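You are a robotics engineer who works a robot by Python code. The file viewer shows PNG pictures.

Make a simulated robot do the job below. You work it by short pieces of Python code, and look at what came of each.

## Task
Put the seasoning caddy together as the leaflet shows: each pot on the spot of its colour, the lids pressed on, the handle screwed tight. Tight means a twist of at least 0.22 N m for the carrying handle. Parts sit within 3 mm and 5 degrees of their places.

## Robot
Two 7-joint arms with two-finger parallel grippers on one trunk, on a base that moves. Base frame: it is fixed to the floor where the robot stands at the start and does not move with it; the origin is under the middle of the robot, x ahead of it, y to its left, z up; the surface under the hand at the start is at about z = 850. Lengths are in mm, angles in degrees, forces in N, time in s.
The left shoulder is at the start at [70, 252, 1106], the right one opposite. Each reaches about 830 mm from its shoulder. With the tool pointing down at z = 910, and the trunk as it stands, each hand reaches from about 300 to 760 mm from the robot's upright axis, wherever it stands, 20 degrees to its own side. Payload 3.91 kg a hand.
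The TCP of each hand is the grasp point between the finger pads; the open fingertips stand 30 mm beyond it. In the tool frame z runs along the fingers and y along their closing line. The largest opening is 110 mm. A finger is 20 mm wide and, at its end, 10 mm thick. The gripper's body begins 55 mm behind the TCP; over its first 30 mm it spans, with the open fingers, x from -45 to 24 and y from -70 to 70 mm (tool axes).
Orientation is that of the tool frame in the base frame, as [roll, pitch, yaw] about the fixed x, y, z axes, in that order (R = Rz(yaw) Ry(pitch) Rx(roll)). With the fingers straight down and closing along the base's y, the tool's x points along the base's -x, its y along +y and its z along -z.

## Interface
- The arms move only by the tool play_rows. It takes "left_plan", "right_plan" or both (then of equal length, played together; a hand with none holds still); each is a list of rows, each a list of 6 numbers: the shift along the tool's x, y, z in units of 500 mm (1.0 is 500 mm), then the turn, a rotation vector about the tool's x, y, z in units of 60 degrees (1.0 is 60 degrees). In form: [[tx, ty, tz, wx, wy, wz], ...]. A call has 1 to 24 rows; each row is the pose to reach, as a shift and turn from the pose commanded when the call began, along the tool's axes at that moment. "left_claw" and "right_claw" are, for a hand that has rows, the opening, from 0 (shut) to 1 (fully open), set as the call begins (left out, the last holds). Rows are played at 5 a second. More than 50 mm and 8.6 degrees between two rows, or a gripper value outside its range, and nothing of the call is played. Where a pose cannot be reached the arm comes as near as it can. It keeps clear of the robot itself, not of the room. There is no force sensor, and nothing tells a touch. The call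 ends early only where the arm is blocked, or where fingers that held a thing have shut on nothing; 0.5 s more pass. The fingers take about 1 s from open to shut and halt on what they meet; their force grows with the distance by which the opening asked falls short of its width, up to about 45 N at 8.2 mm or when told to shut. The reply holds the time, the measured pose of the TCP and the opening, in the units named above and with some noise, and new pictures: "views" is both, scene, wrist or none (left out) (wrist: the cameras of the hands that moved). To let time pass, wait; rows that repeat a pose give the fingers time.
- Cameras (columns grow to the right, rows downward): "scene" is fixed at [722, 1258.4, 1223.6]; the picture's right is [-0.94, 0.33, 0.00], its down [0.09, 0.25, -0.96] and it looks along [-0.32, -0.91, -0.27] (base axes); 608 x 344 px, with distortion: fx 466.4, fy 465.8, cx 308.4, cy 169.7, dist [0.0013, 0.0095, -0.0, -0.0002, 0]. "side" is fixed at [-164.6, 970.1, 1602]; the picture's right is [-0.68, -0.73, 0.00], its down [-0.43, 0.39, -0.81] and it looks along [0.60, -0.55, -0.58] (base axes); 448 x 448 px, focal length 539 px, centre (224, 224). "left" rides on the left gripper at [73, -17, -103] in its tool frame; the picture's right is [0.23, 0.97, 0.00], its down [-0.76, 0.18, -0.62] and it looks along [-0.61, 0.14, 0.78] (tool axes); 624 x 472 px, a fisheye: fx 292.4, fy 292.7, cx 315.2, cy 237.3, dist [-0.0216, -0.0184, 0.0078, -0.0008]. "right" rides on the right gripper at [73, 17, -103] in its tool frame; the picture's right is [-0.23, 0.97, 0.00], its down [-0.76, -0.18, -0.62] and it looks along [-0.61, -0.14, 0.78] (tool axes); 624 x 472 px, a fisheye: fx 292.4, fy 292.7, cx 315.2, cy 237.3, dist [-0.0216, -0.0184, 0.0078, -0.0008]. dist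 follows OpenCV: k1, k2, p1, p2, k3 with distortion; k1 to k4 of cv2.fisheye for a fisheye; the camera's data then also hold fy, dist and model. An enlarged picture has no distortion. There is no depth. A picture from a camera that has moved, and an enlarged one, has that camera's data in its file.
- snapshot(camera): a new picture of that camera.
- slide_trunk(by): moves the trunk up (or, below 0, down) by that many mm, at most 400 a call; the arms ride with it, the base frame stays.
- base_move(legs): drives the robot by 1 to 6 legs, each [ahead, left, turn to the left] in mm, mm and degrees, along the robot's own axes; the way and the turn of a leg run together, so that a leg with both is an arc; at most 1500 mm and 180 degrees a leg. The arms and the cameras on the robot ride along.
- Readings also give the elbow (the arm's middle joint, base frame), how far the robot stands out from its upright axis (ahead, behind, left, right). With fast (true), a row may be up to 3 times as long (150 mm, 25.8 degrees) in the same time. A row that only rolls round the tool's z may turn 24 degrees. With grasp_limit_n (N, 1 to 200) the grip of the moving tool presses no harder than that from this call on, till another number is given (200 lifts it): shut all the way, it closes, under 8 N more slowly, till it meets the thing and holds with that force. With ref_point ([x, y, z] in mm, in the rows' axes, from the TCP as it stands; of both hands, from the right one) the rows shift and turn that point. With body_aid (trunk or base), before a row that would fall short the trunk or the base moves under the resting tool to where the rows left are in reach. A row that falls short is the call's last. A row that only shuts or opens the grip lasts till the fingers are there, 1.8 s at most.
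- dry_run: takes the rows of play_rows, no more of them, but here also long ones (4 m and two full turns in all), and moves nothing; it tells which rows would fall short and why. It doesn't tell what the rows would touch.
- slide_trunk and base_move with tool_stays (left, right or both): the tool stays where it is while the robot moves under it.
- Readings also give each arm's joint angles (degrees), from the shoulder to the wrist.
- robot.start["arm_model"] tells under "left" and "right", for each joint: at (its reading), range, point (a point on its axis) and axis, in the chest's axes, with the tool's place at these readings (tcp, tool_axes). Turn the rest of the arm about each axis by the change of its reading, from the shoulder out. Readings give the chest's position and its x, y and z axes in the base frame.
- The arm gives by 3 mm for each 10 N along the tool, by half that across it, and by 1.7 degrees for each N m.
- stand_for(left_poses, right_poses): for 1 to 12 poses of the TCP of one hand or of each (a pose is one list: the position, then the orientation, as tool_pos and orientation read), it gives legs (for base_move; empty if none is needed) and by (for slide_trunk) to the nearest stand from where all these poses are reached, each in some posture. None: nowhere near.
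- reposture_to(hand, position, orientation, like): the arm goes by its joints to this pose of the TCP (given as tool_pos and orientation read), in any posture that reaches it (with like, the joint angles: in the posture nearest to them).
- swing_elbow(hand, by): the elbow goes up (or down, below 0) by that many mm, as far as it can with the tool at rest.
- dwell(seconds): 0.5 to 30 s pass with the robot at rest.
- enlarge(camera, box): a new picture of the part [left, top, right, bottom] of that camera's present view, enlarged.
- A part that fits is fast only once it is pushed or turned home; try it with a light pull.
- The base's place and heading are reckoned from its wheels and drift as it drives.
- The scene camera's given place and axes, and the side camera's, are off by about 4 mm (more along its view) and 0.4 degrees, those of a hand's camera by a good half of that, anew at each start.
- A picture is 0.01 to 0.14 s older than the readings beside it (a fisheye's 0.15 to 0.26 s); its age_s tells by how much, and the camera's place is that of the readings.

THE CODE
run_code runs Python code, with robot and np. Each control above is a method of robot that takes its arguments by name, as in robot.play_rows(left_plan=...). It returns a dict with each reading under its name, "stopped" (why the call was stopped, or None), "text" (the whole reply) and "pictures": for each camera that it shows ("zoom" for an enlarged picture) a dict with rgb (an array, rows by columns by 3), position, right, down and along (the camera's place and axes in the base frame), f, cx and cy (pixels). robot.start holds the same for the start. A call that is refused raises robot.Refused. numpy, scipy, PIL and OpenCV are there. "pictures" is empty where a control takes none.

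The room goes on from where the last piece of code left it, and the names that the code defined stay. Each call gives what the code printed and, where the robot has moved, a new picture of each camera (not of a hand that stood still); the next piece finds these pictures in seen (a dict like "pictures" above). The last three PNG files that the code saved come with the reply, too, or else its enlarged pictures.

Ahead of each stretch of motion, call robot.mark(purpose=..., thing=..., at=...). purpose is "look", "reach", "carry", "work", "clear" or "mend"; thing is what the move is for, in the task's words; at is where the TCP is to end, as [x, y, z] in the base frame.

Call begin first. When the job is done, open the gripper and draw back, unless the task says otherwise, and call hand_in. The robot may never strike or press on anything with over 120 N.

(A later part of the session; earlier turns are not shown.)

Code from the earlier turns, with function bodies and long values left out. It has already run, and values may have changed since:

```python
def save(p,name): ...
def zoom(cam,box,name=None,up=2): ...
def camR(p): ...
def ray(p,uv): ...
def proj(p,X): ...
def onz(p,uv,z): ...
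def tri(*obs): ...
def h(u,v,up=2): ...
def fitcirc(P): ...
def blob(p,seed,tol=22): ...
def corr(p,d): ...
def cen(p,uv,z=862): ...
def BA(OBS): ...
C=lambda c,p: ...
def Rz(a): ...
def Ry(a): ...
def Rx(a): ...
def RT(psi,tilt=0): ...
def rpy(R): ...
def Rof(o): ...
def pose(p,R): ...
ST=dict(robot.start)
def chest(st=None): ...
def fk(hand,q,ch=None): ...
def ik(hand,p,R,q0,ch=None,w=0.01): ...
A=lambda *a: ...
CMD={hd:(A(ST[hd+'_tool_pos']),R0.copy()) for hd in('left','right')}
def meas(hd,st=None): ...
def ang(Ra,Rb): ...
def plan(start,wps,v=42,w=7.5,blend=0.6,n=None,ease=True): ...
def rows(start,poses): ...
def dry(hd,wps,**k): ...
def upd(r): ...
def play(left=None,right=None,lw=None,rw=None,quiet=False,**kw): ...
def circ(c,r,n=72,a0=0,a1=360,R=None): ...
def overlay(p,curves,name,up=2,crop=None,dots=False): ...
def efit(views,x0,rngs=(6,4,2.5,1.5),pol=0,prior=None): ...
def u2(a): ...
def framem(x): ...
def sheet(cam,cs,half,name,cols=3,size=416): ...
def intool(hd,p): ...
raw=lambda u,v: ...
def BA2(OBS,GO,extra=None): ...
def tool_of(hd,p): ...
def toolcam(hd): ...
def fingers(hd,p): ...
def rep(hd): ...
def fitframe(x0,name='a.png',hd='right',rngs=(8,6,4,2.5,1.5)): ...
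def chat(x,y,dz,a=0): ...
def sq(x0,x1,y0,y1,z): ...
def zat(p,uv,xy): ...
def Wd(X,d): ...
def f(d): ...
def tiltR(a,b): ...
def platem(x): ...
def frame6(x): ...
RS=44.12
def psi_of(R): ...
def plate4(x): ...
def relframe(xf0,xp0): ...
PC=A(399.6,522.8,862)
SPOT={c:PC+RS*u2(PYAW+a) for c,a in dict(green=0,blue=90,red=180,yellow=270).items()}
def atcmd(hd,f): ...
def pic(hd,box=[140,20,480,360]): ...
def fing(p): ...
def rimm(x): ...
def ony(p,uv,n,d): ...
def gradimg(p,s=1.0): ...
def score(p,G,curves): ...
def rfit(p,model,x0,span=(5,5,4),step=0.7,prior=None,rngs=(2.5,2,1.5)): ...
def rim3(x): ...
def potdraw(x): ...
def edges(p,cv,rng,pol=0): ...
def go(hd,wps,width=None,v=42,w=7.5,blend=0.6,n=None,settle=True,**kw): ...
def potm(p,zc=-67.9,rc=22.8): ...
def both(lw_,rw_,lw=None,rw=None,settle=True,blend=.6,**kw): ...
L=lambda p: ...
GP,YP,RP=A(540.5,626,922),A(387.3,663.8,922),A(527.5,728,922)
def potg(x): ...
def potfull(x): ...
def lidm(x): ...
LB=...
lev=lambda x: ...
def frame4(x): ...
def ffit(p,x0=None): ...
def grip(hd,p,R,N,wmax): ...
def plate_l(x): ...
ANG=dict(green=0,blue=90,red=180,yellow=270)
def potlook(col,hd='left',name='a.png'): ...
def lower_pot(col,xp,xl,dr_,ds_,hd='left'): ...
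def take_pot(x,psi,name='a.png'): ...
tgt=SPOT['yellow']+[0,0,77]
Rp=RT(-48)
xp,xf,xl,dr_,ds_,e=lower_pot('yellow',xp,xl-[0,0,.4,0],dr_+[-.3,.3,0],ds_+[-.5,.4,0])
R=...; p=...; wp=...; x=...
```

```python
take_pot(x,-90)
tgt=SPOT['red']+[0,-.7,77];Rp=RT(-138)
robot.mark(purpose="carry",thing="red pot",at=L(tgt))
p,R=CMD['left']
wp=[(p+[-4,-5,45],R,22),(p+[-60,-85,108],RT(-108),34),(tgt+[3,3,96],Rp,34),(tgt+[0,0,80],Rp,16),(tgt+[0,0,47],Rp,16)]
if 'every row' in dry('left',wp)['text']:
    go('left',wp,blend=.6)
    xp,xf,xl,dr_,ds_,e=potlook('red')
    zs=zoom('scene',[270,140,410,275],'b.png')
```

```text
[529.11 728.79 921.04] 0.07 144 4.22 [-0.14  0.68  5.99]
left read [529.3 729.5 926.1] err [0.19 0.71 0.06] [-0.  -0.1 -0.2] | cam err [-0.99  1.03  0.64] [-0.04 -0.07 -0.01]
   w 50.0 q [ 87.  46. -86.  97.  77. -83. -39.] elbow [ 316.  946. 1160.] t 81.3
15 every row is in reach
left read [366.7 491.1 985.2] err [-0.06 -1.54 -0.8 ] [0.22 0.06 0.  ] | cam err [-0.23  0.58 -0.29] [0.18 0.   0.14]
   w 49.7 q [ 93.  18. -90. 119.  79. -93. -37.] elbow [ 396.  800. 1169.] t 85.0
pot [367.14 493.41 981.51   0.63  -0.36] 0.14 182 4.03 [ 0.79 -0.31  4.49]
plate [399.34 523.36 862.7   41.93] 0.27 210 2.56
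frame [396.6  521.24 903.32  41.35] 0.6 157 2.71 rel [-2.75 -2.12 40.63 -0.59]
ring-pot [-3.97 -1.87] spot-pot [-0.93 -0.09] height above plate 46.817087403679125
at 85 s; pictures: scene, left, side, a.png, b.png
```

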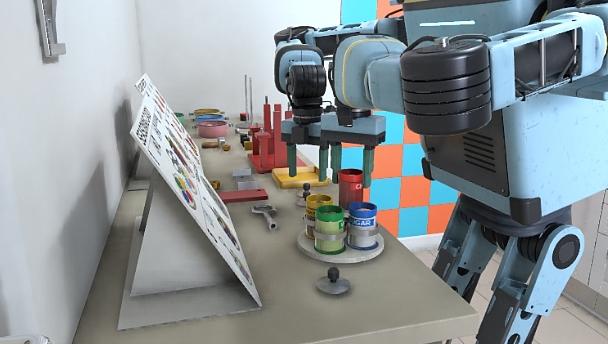

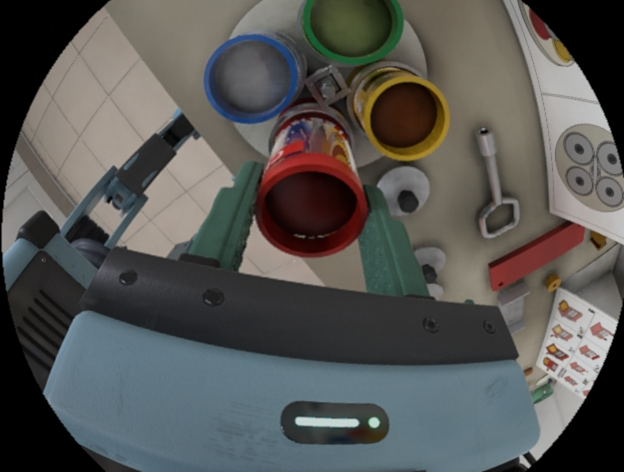

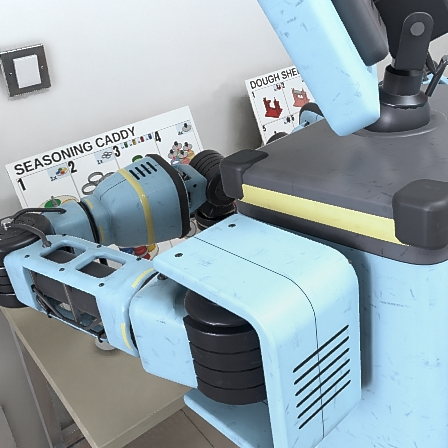

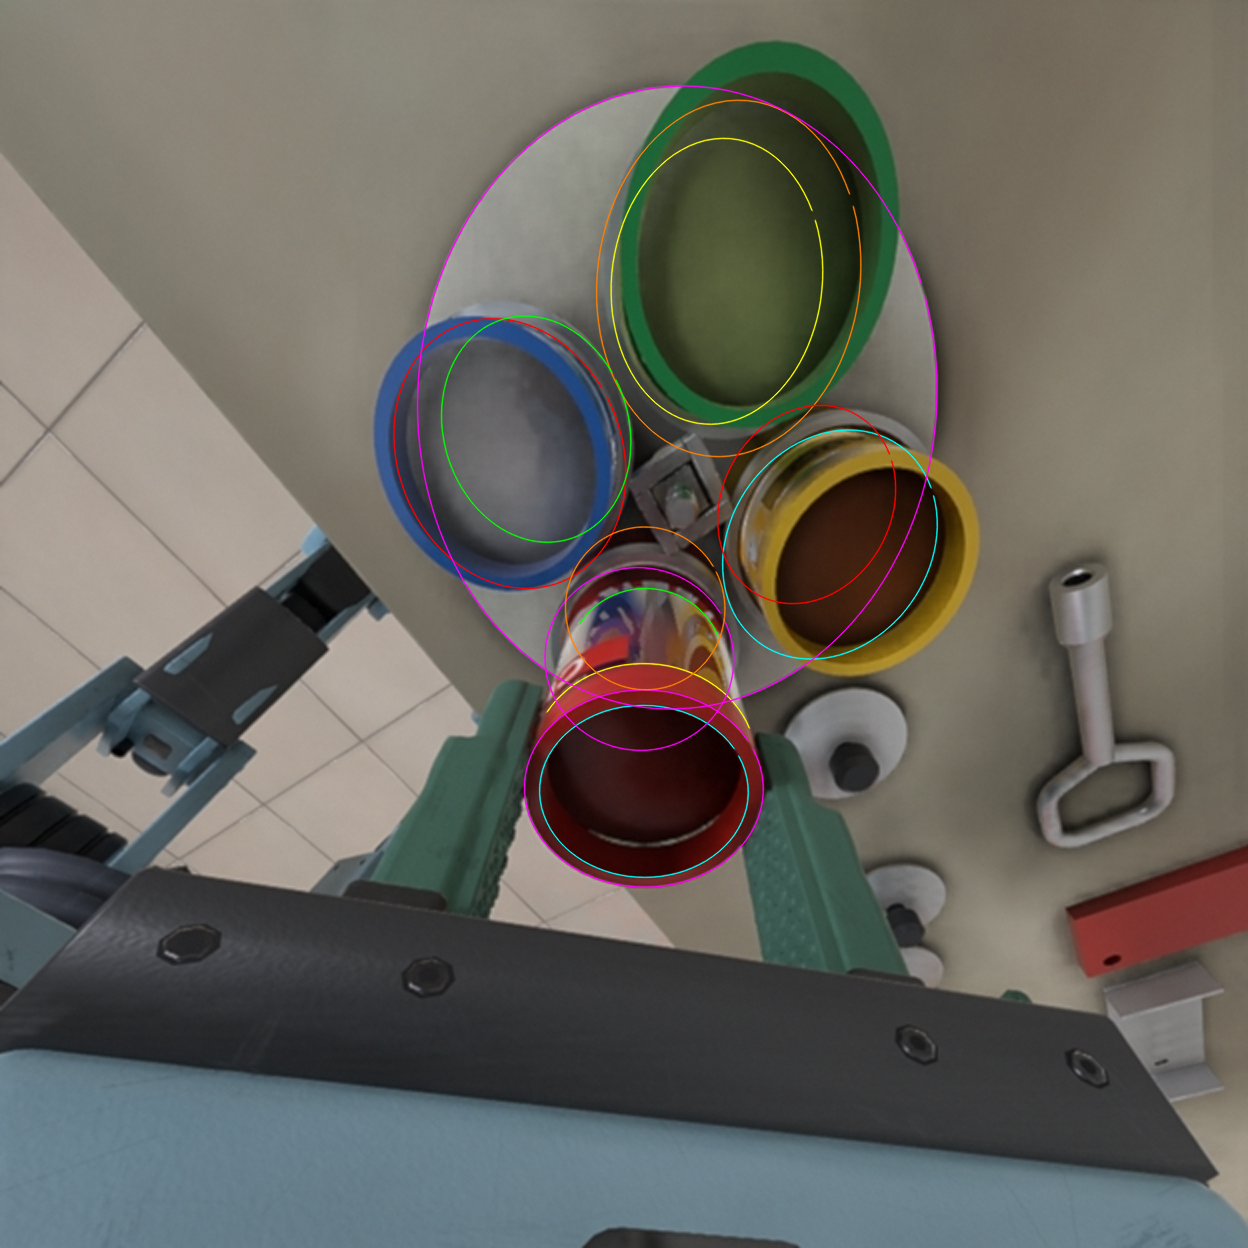

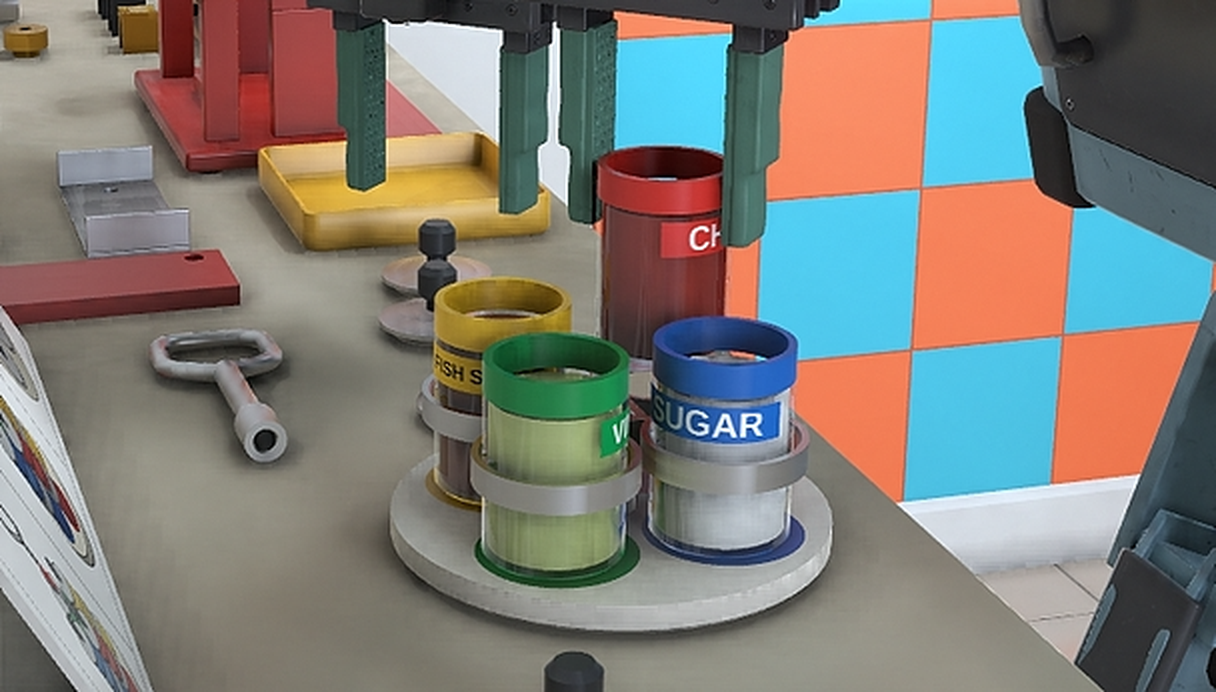

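```python
def ffit(p,x0):
    x,e,n=efit([(p,frame4)],x0[:4]+[.5,-.2,0,.3],rngs=(1.5,1.5,1),prior=lambda x:A([(x[2]-x0[2])*10]));return x,e,n,0
xp,xf,xl,dr_,ds_,e=lower_pot('red',xp,xl-[0,0,.5,0],A(-.5,-.1,0),A(-.8,0,0))
b=pic('left',[110,0,510,380]);RIM={}
for c in ANG:
    sp=xl[:3]+RS*u2(xl[3]+ANG[c]);x_,e_,n,s=rfit(b,rim3,sp+[0,0,72.5],span=(2,2,2));RIM[c]=x_;print(c,x_,x_-sp,e_,s)
if abs(xp[2]-72-xl[2])<1.2 and np.hypot(*ds_[:2])<1.7:
    p,R=CMD['left'];LD=A(469.7,660.5,882)
    robot.mark(purpose="clear",thing="red pot",at=L(p+[0,0,50]))
    play(left=[CMD['left']],lw=66,grasp_limit_n=200,quiet=True)
    go('left',[(p+[0,0,54],R,24),(p+[25,40,60],RT(-125),30)],blend=.4,settle=False,quiet=True)
    robot.mark(purpose="reach",thing="lid",at=L(LD+[0,0,16]))
    wp=[(LD+[-8,-20,100],RT(-92),38),(LD+[0,0,72],RT(-90),25),(LD+[0,0,45],RT(-90),18)]
    if 'every row' in dry('left',wp)['text']:
        go('left',wp,width=40,blend=.5)
        def lid3(x): return [circ(x[:3]+[0,0,-25],26.5,n=90),circ(x[:3]+[0,0,-3],8.95,n=40)]
        y1=pic('left',[190,60,430,300]);t,R=y1['tool'];x,e,n,s=rfit(y1,lid3,LD);print(x,e,n,s,R.T@(x-t));overlay(y1,lid3(x)+fing(y1),'b.png')
        zl_=zoom('scene',[300,255,370,305],'c.png')
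```

```text
left read [366.3 490.7 939.4] err [ 0.34 -1.94  1.12] [ 0.07  0.07 -0.  ] | cam err [0.2  0.85 0.95] [-0.02  0.02  0.1 ]
   w 49.7 q [ 88.  18. -94. 116.  73. -89. -38.] elbow [ 391.  798. 1140.] t 86.7
pot [366.32 493.36 933.72   0.51   0.05] 0.16 172 3.63 [ 0.75 -0.29  4.56]
plate [398.75 522.87 861.    41.79] 0.35 141 1.92
frame [399.32 522.59 898.31  41.44] 0.17 165 0 rel [ 0.57 -0.29 37.31 -0.35]
ring-pot [-0.03 -0.41] spot-pot [-0.41 -0.33] height above plate 0.7231585154507911
green [433.08 551.96 933.22] [ 1.43 -0.32 72.22] 0.14 3.72
blue [371.12 555.67 933.21] [ 1.76 -0.09 72.21] 0.09 4.16
red [366.14 493.19 933.11] [ 0.28 -0.28 72.11] 0.14 3.92
yellow [428.66 489.73 933.37] [ 0.51 -0.25 72.37] 0.11 4.27
9 every row is in reach
left read [468.8 658.6 927.7] err [-0.9 -1.9  0.7] [ 0.2 -0.1 -0.3] | cam err [-1.55  0.35  1.37] [ 0.29 -0.12 -0.21]
   w 39.6 q [ 87.  43. -88. 110.  74. -85. -22.] elbow [ 327.  930. 1154.] t 91.0
[472.26 660.88 881.19] 0.11 120 4.35 [ 0.2   2.47 45.81]
at 91 s; pictures: scene, left, side, a.png, b.png, c.png
```

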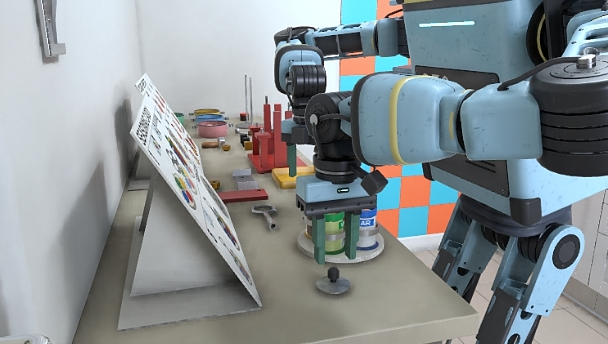

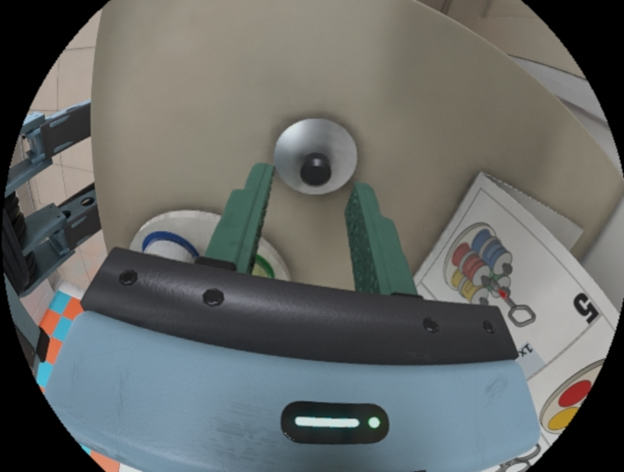

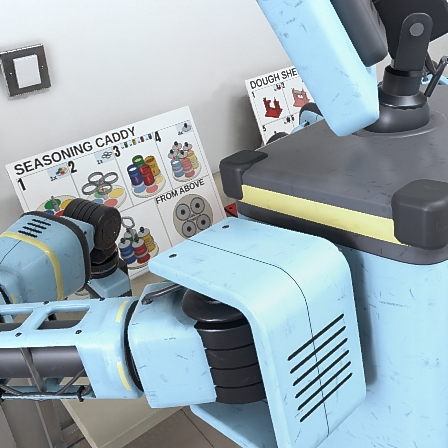

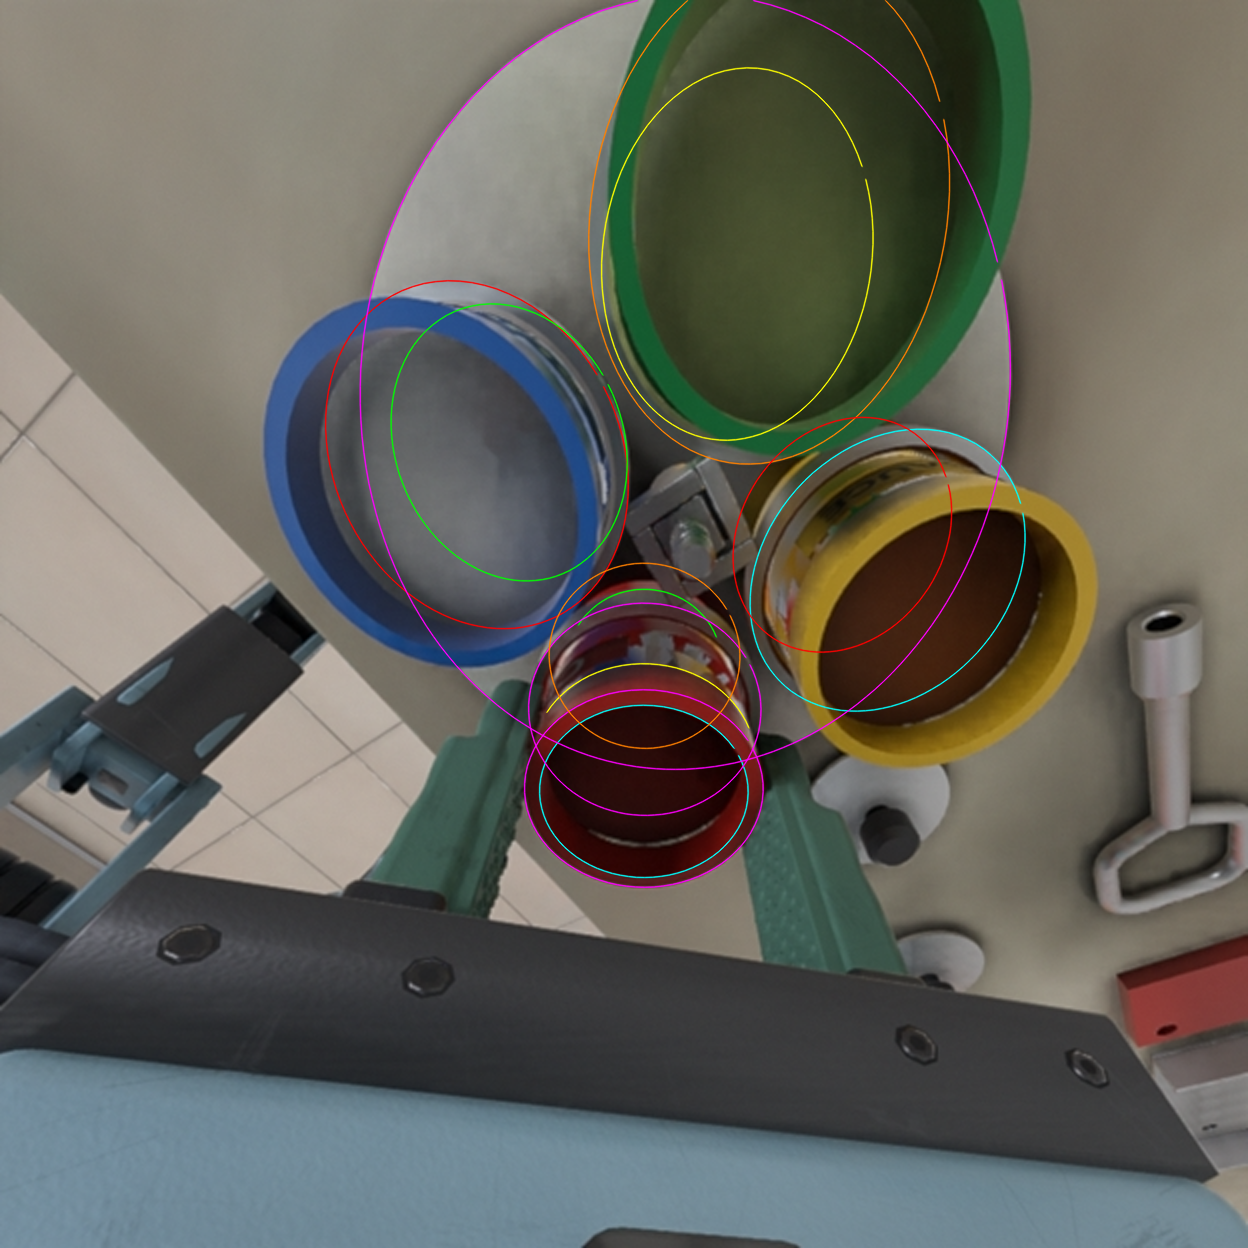

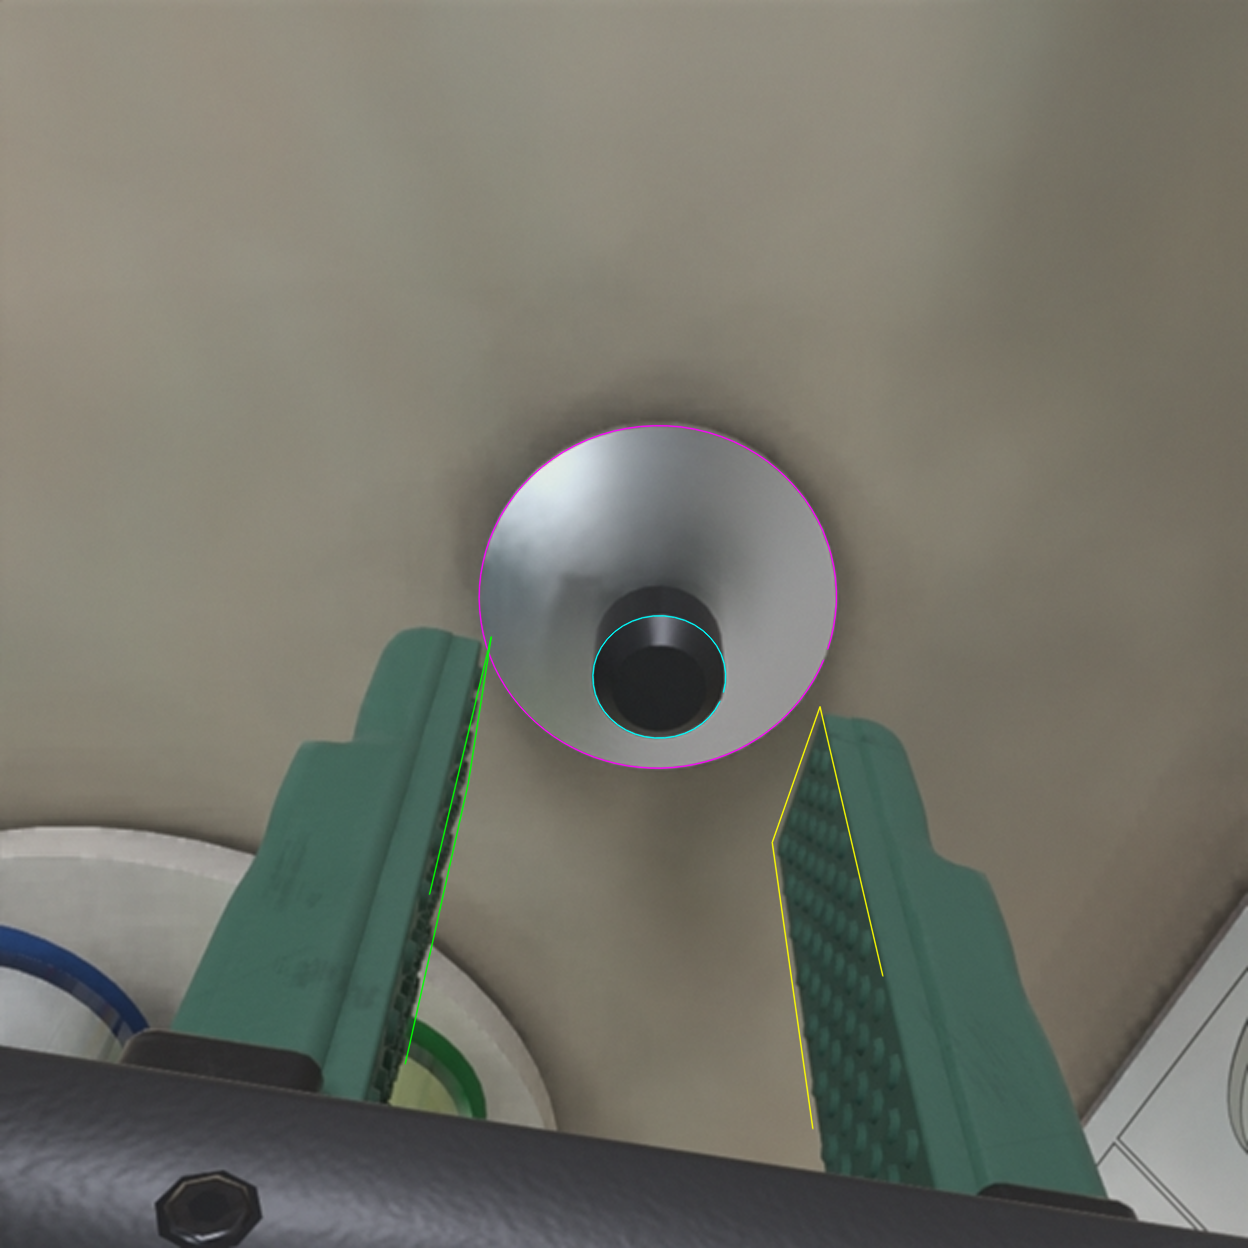

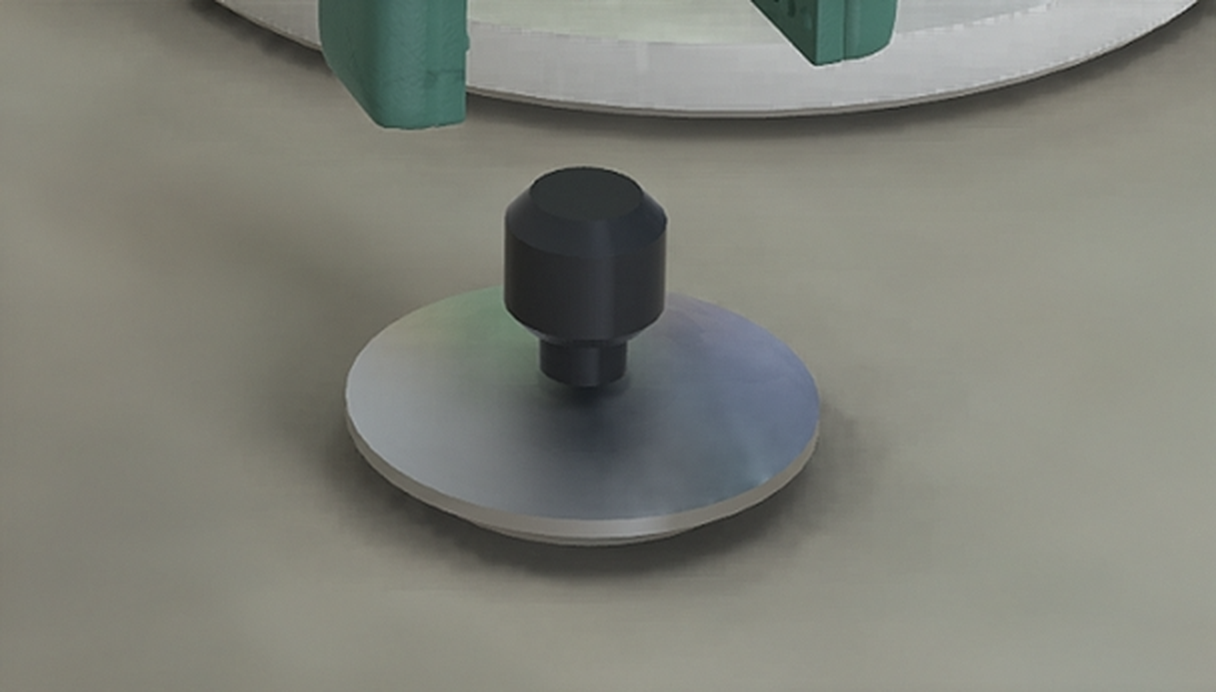

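```python
def lid5(x):
    R=tiltR(x[3],x[4]);return [circ(x[:3]+R@[0,0,-25],26.5,n=90,R=R),circ(x[:3]+R@[0,0,-3],8.95,n=40,R=R)]
def take_lid(hd,x,psi,name='a.png'):
    go(hd,[(x+[0,0,33],RT(psi),14),(x+[0,0,11.5],RT(psi),14)],blend=.45,quiet=True)
    b=pic(hd,[190,60,430,300]);t,R=b['tool'];x2,e,n,s=rfit(b,lid3,x);print(x2,e,n,s,R.T@(x2-t));overlay(b,lid3(x2)+fing(b),name)
    if e>0.35 or s<2.5 or np.linalg.norm(x2-x)>4: raise RuntimeError('lid not where expected')
    grip(hd,x2+[0,0,10.5],RT(psi),45,18.2)
    if not 14<ST[hd+'_width']<19: raise RuntimeError('odd width')
REL={c:RIM[c]-xl[:3] for c in RIM}   # pot rims relative to the plate centre
OPEN=set(ANG)
def potarc(p,half=62):
    def m(x):
        d=p['position']-x[:3];a=round(np.degrees(np.arctan2(d[1],d[0]))/10)*10
        return [circ(x[:3],24.9,n=50,a0=a-half-10,a1=a+half+10),circ(x[:3],21.8,n=40,a0=a-half,a1=a+half),circ(x[:3]+[0,0,-12],24.9,n=40,a0=a-65,a1=a+65)]
    return m
def rimonly(x): return [circ(x[:3],80,n=200)]
def lidlook(hd,col,name='a.png',own=True):
    b=pic(hd,[130,10,490,370]);t,R=b['tool']
    xq,e1,n,s=rfit(b,lid5,np.r_[t+R@[0,0,10.5],0,0],span=(2,2,2));print('lid',xq,e1,n,s,'in tool',R.T@(xq[:3]-t))
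    cv=lid5(xq);est=[]
    xl,e,n,s=rfit(b,rimonly,PC,span=(4,4,2));print('plate',xl,e,n,s,'->',xl+REL[col]);cv+=rimonly(xl)
    for c in OPEN-{col}:
        x_,e_,n,s=rfit(b,rim3,PC+REL[c],span=(3.5,3.5,2));print(c,x_,e_,n,s,'->',x_-REL[c]+REL[col])
        if s>2.5 and e_<.25: est.append(x_-REL[c]+REL[col]);cv+=rim3(x_)
    xo=None
    if own:
        z0=np.mean(est,0)[2] if est else xl[2]+72.2
        xo,e_,n,s=rfit(b,potarc(b),np.mean(est,0) if est else xl+REL[col],span=(2,2,0),prior=lambda x:A([(x[2]-z0)*1.0]));print('own',xo,e_,n,s);cv+=potarc(b)(xo)
    overlay(b,cv,name)
    plug=xq[:3]+tiltR(xq[3],xq[4])@[0,0,-27]
    if own: print('pot - lid',xo-plug)
    return xq,plug,xo,xl,est
take_lid('left',x,-90)
col='green';tgt=PC+REL[col]+[0,0,37.5];Rp=RT(-90)
robot.mark(purpose="carry",thing="lid for the green pot",at=L(tgt))
p,R=CMD['left']
wp=[(p+[0,0,70],R,35),(p+[-5,-18,108],R,35),(tgt+[0,0,32],Rp,32),(tgt+[0,0,17],Rp,14)]
if 'every row' in dry('left',wp)['text']:
    go('left',wp,blend=.5)
    xq,plug,xo,xl,est=lidlook('left',col)
    zs=zoom('scene',[285,170,405,265],'b.png')
```

```text
[472.   660.18 881.69] 0.15 94 3.78 [-0.75 -0.28 11.  ]
left read [472.8 660.1 891.8] err [ 0.8  -0.08 -0.39] [ 0.3 -0.1  0.4] | cam err [-0.72  0.98 -0.17] [ 0.26 -0.15  0.33]
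   w 16.3 q [ 83.  42. -90. 107.  71. -82. -23.] elbow [ 328.  928. 1136.] t 93.3
9 every row is in reach
left read [435.5 551.4 987.7] err [ 1.58 -0.48 -1.02] [-0.3  0.  -0.3] | cam err [ 0.34  1.25 -1.47] [-0.11 -0.03 -0.22]
   w 16.3 q [ 92.  28. -86. 113.  80. -92.  -5.] elbow [ 379.  858. 1168.] t 95.6
lid [433.35 552.82 977.84  -1.32  -0.51] 0.24 90 3.58 in tool [ 0.98 -0.58 10.88]
plate [399.92 522.79 861.15] 0.36 124 3.57 -> [434.24 551.87 933.37]
yellow [429.3  489.38 935.82] 0.1 72 2.6 -> [433.71 551.61 935.67]
blue [372.11 555.19 935.38] 0.11 140 3.8 -> [434.07 551.47 935.38]
red [367.27 492.51 935.08] 0.09 133 4.36 -> [434.21 551.27 935.19]
own [434.25 550.13 931.04] 0.17 94 3.95
pot - lid [  0.66  -2.08 -19.81]
at 96 s; pictures: scene, left, side, a.png, b.png
```

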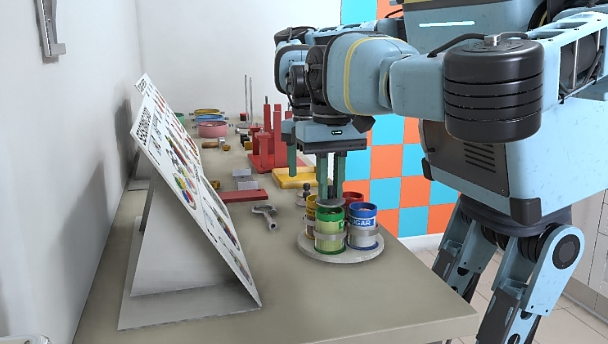

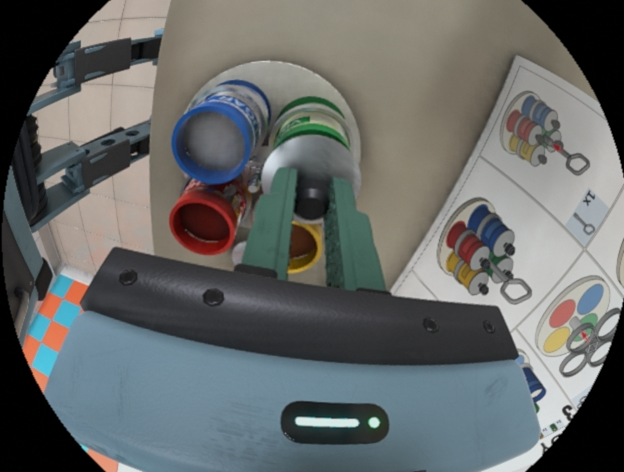

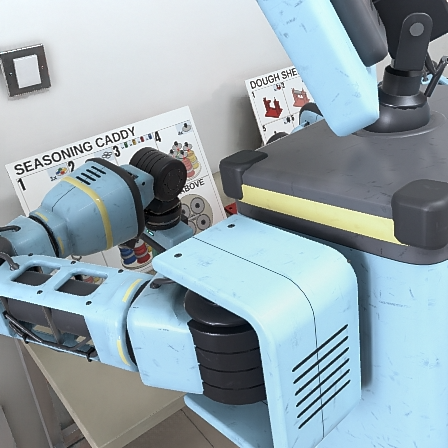

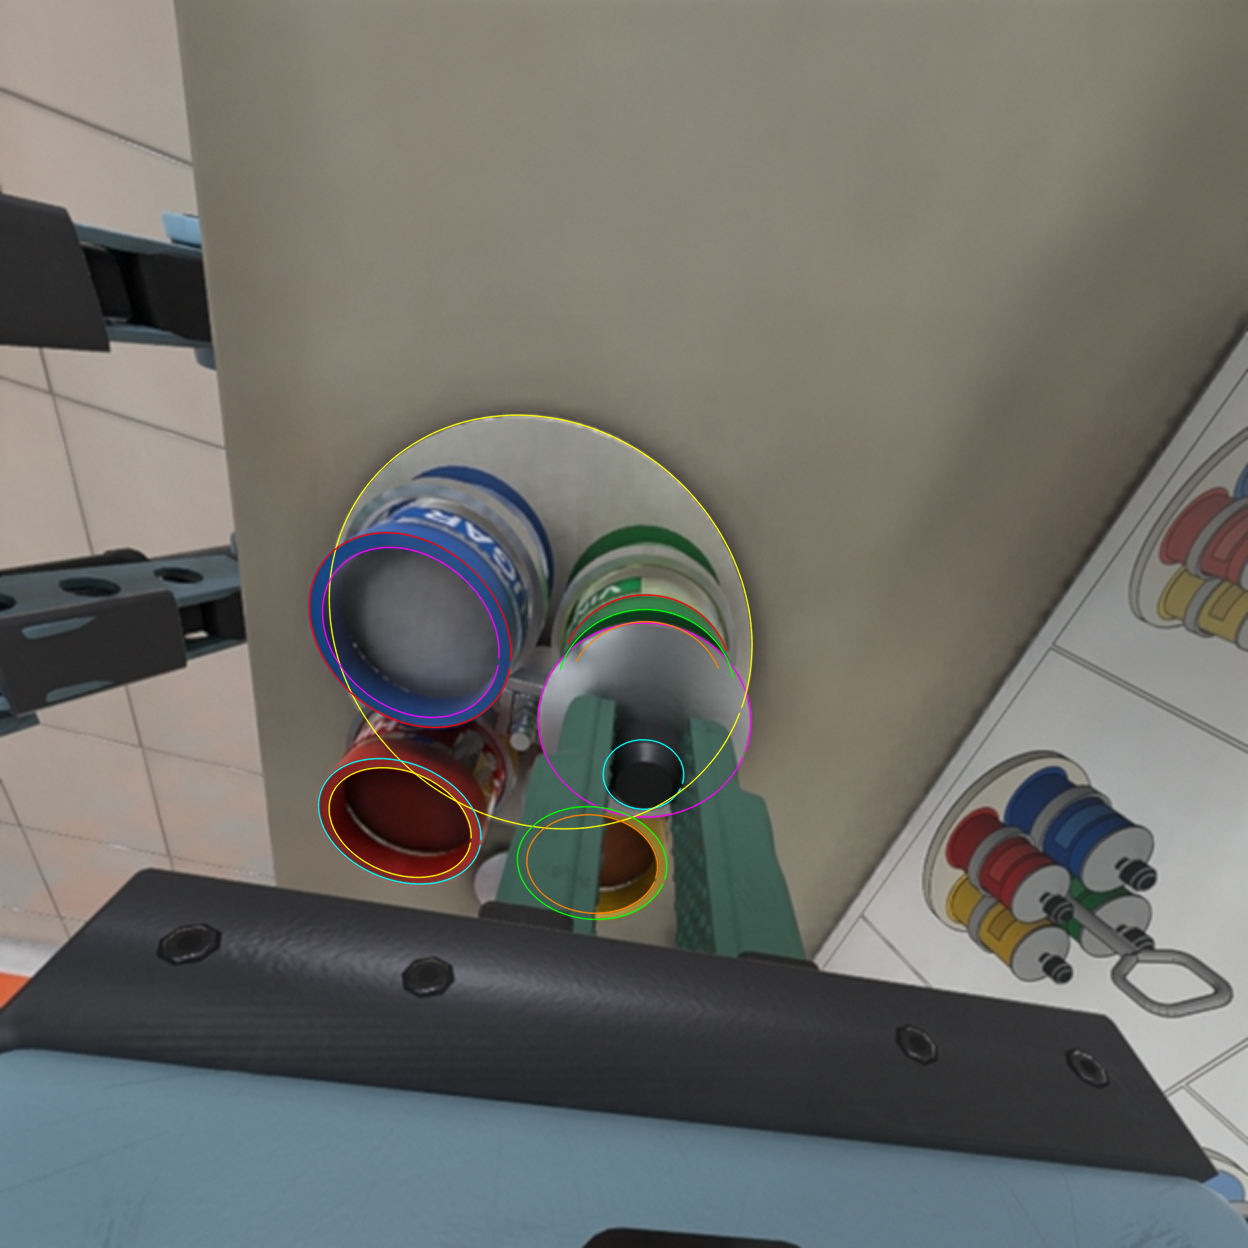

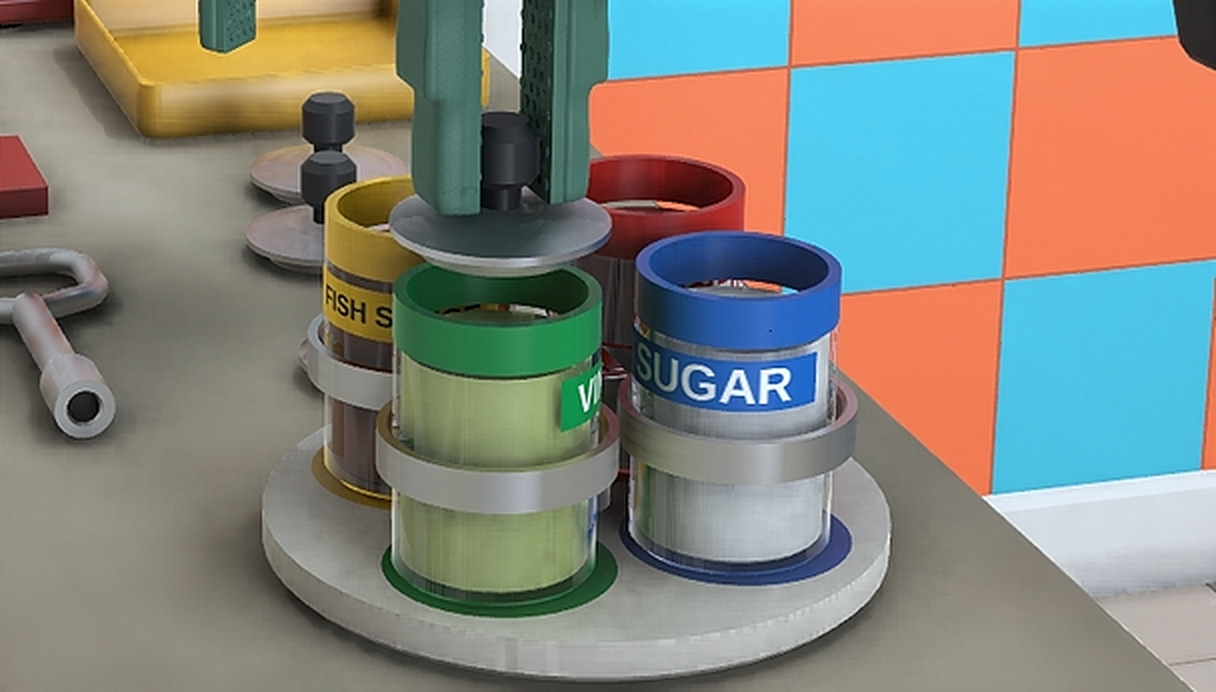

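```python
def press_lid(hd,col,d,over=10):
    p,R=CMD[hd];seat=p+d;h_=d*[1,1,0]
    robot.mark(purpose="work",thing=f"lid on the {col} pot",at=L(seat))
    go(hd,[(p+h_+[0,0,-4],R,5),(seat,R,6),(seat-[0,0,over],R,4)],blend=.4)
    return seat
def pull_lid(hd,col,seat,up=5,shift=(0,0,0)):
    p,R=CMD[hd]
    go(hd,[(seat,R,6),(seat+[0,0,up]+A(shift),R,3)],blend=.35)
d=np.mean(est,0)-plug;print(d)
seat=press_lid('left','green',d)
za=zoom('scene',[290,180,400,265],'a.png')
b=pic('left',[190,60,430,300]);t,R=b['tool'];xq,e1,n,s=rfit(b,lid5,np.r_[t+R@[0,0,10.5],0,0],span=(2,2,2));print('lid',xq,e1,n,s,'in tool',R.T@(xq[:3]-t))
pull_lid('left','green',seat,shift=(-.8,.2,0))
zb=zoom('scene',[290,180,400,265],'b.png')
xq,plug,xo,xl,est=lidlook('left',col,'c.png',own=False);print('lid above its seat by',plug-np.mean(est,0))
```

```text
[  0.41  -0.75 -15.43]
left read [433.1 550.6 972.6] err [-1.23 -0.53  9.31] [-0.2 -0.1 -0.3] | cam err [0.34 0.57 8.5 ] [-0.12 -0.13 -0.28]
   w 16.3 q [ 91.  28. -87. 112.  78. -91.  -6.] elbow [ 376.  854. 1161.] t 97.3
lid [434.21 551.31 952.39  -0.24  -0.02] 0.16 80 3.34 in tool [ 0.21 -0.14 10.9 ]
left read [432.3 550.9 978.6] err [-1.23 -0.43  0.31] [-0.3  0.  -0.3] | cam err [-1.51  1.82 -0.38] [-0.17  0.03 -0.18]
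   w 16.3 q [ 91.  28. -87. 113.  78. -92.  -5.] elbow [ 376.  856. 1165.] t 98.6
lid [432.99 551.98 967.18  -1.1   -0.5 ] 0.18 88 3.53 in tool [ 0.69 -0.54 11.11]
plate [400.44 522.29 860.95] 0.4 124 3.48 -> [434.76 551.38 933.17]
yellow [429.4  490.66 937.35] 0.12 69 2.81 -> [433.82 552.88 937.2 ]
blue [372.76 554.7  935.14] 0.11 137 3.9 -> [434.72 550.98 935.15]
red [367.92 492.03 934.8 ] 0.1 126 4.39 -> [434.86 550.79 934.91]
lid above its seat by [-1.24 -0.09  4.43]
at 99 s; pictures: scene, left, side, a.png, b.png, c.png
```

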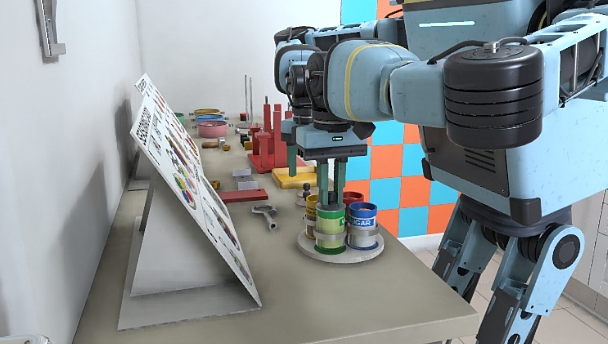

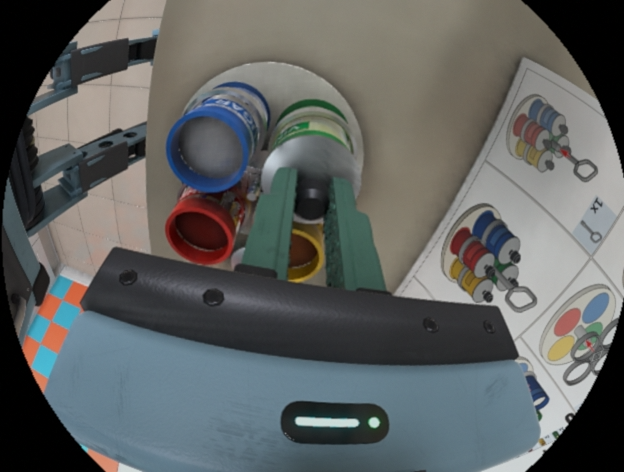

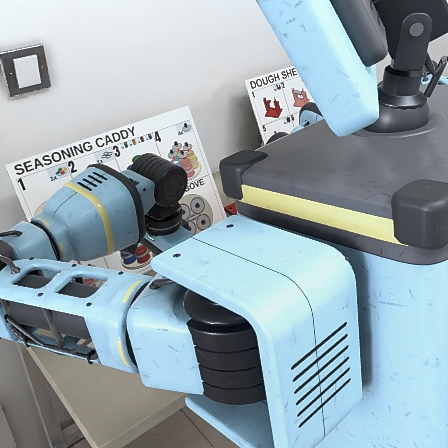

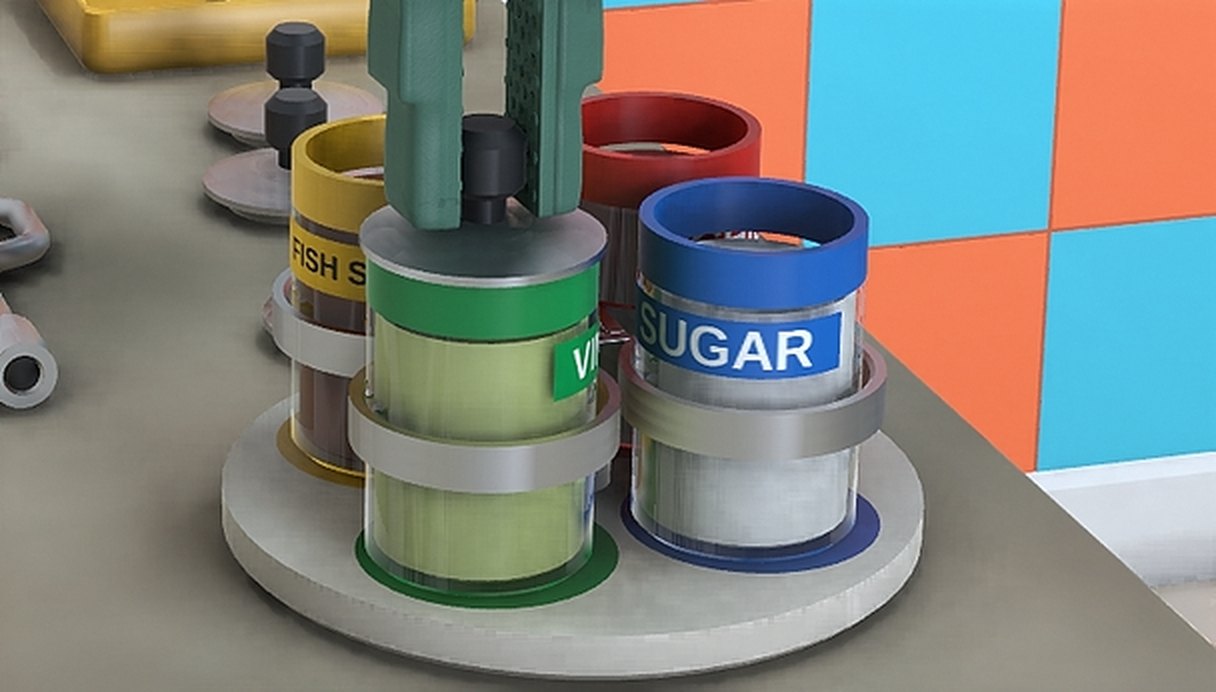

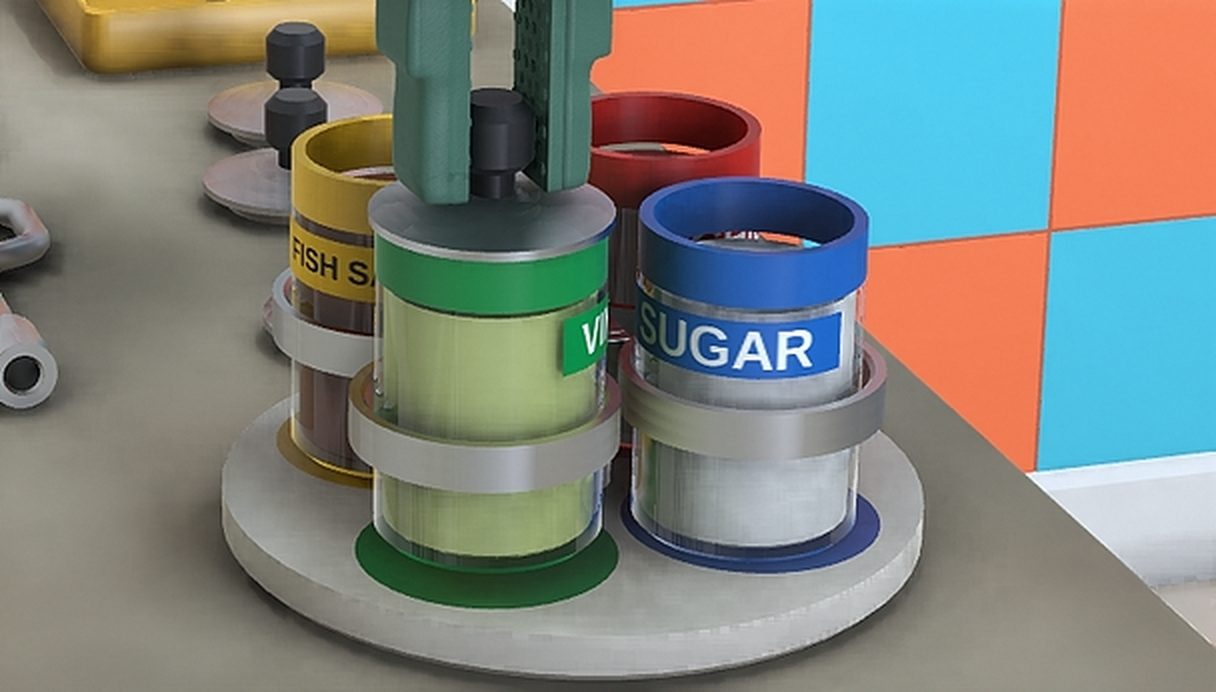

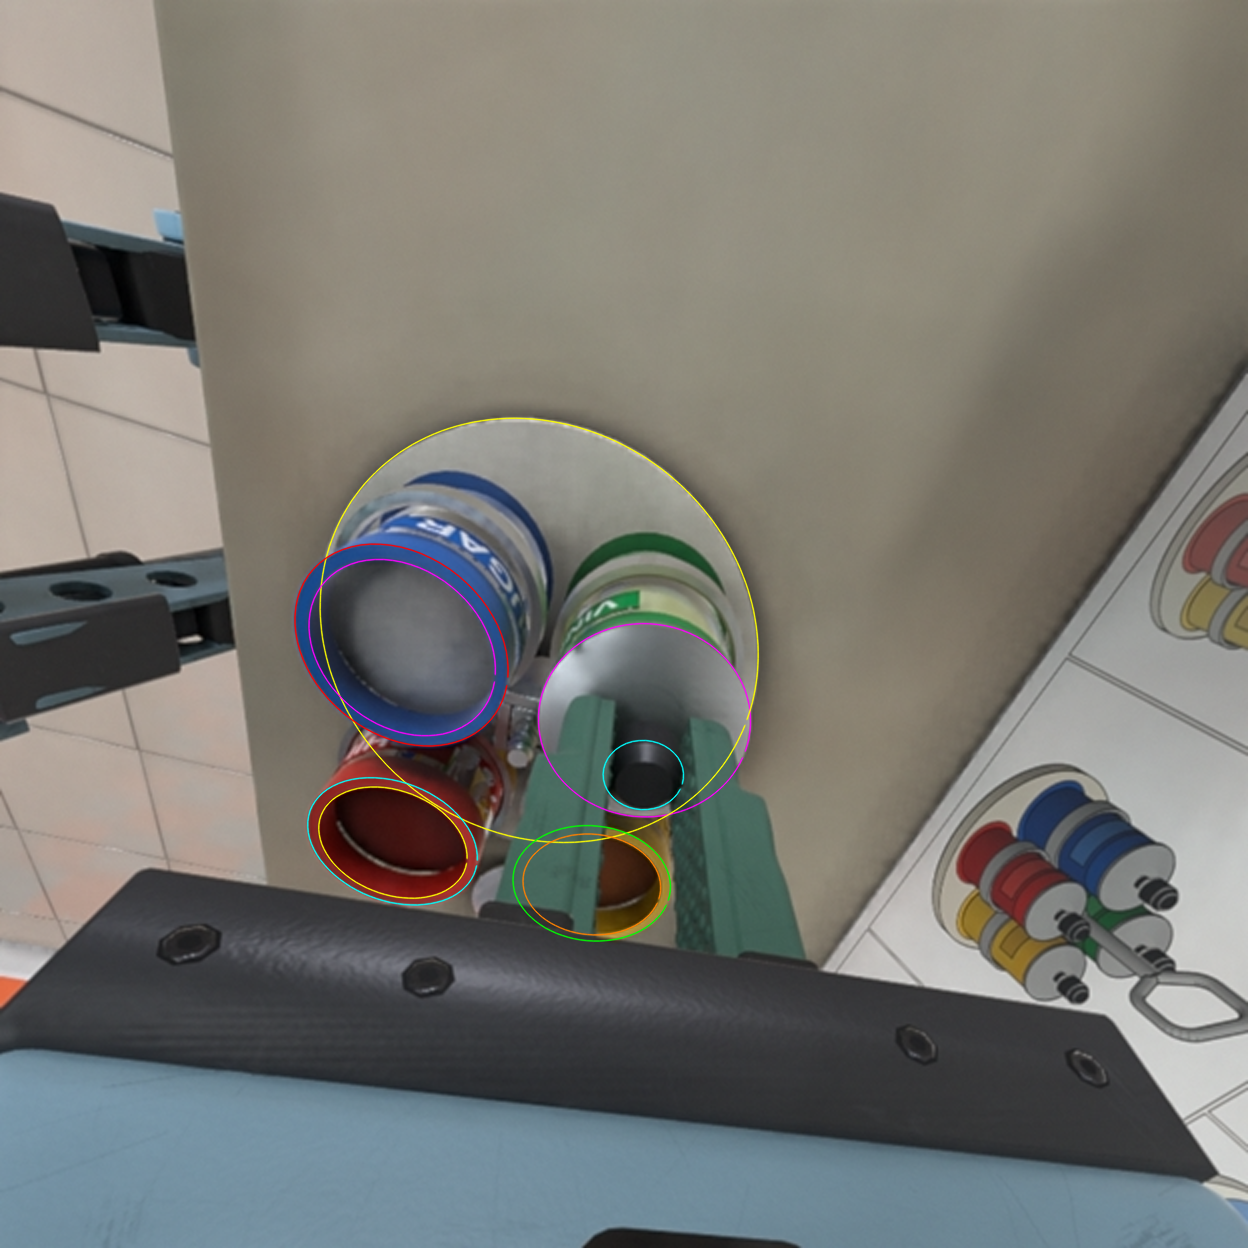

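```python
p,R=CMD['left']
go('left',[(p-[0,0,5.8],R,3)],blend=.35,settle=False,quiet=True)
robot.mark(purpose="clear",thing="lid on the green pot",at=[470,725,1020])
play(left=[CMD['left']],lw=40,grasp_limit_n=200,quiet=True)
go('left',[(p+[0,0,28],R,20),([470,725,1020],R,40)],blend=.5,settle=False)
OPEN.discard('green');REL['green']=REL['green']+[-1.3,.3,0]
y1=pic('right',[190,60,430,300]);t,R=y1['tool'];x,e,n,s=rfit(y1,lid3,LB[:3]);print(x,e,n,s,R.T@(x-t))
if e>0.35 or s<3: raise RuntimeError('lid?')
robot.mark(purpose="reach",thing="lid",at=L(x+[0,0,10.5]))
def take_lid(hd,x,psi,name='a.png',width=None):
    go(hd,[(x+[0,0,33],RT(psi),18),(x+[0,0,11.5],RT(psi),14)],blend=.45,quiet=True,width=width)
    b=pic(hd,[190,60,430,300]);t,R=b['tool'];x2,e,n,s=rfit(b,lid3,x);print(x2,e,n,s,R.T@(x2-t));overlay(b,lid3(x2)+fing(b),name)
    if e>0.35 or s<2.5 or np.linalg.norm(x2-x)>4: raise RuntimeError('lid not where expected')
    grip(hd,x2+[0,0,10.5],RT(psi),45,18.2)
    if not 14<ST[hd+'_width']<19: raise RuntimeError('odd width')
take_lid('right',x,42,width=40)
def carry_lid(hd,col,psi):
    tgt=PC+REL[col]+[0,0,37.5];Rp=RT(psi)
    robot.mark(purpose="carry",thing=f"lid for the {col} pot",at=L(tgt))
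    p,R=CMD[hd];dirn=(tgt-p)*[1,1,0];D=np.linalg.norm(dirn);dirn/=D
    wp=[(p+[0,0,55],R,35),(p+dirn*min(60,D*.2)+[0,0,108],R,38),(tgt+[0,0,32],Rp,36),(tgt+[0,0,17],Rp,14)]
    if 'every row' not in dry(hd,wp)['text']: raise RuntimeError('reach')
    go(hd,wp,blend=.5)
col='blue';carry_lid('right',col,42)
xq,plug,xo,xl,est=lidlook('right',col);print(np.mean(est,0)-plug)
zs=zoom('scene',[285,170,405,265],'b.png')
```

```text
left read [ 471.4  727.  1020.9] err [1.4 2.  0.9] [-0.4  0.1 -0.3] | cam err [-0.01  4.61  0.4 ] [-0.24  0.04 -0.19]
   w 40.3 q [ 95.  54. -83. 115.  85. -92. -30.] elbow [ 292.  979. 1200.] t 102.0
[386.49 293.18 882.49] 0.11 125 4.37 [ 0.11 -2.46 62.5 ]
[385.75 294.01 881.52] 0.14 94 3.81 [-0.    1.08 12.48]
right read [386.  293.4 891.5] err [ 0.25 -0.61 -0.52] [0.07 0.07 0.2 ] | cam err [ 0.85 -0.8   0.64] [0.1  0.   0.04]
   w 16.3 q [  92.   45. -106.  124.   69.  -74.   40.] elbow [ 316.    6. 1172.] t 103.9
12 every row is in reach
right read [370.5 556.8 990. ] err [-1.46  1.2   1.29] [0.15 0.13 0.2 ] | cam err [-1.36  0.76  0.07] [0.12 0.08 0.14]
   w 16.2 q [100.   0. -96. 102.  85. -85.  60.] elbow [ 404.  250. 1211.] t 106.7
lid [372.93 556.03 977.12  -0.94   2.05] 0.33 88 3.14 in tool [-1.   -0.36 11.6 ]
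plate [401.68 522.43 861.75] 0.25 125 3.42 -> [374.04 555.23 933.96]
yellow [431.16 489.11 934.22] 0.08 143 4.67 -> [373.62 555.05 934.06]
red [369.14 492.59 934.05] 0.07 141 4.55 -> [374.12 555.07 934.15]
own [373.73 555.05 934.19] 0.16 102 3.98
pot - lid [  1.77  -0.54 -15.94]
[  1.91  -0.53 -16.03]
at 107 s; pictures: scene, right, left, side, a.png, b.png
```

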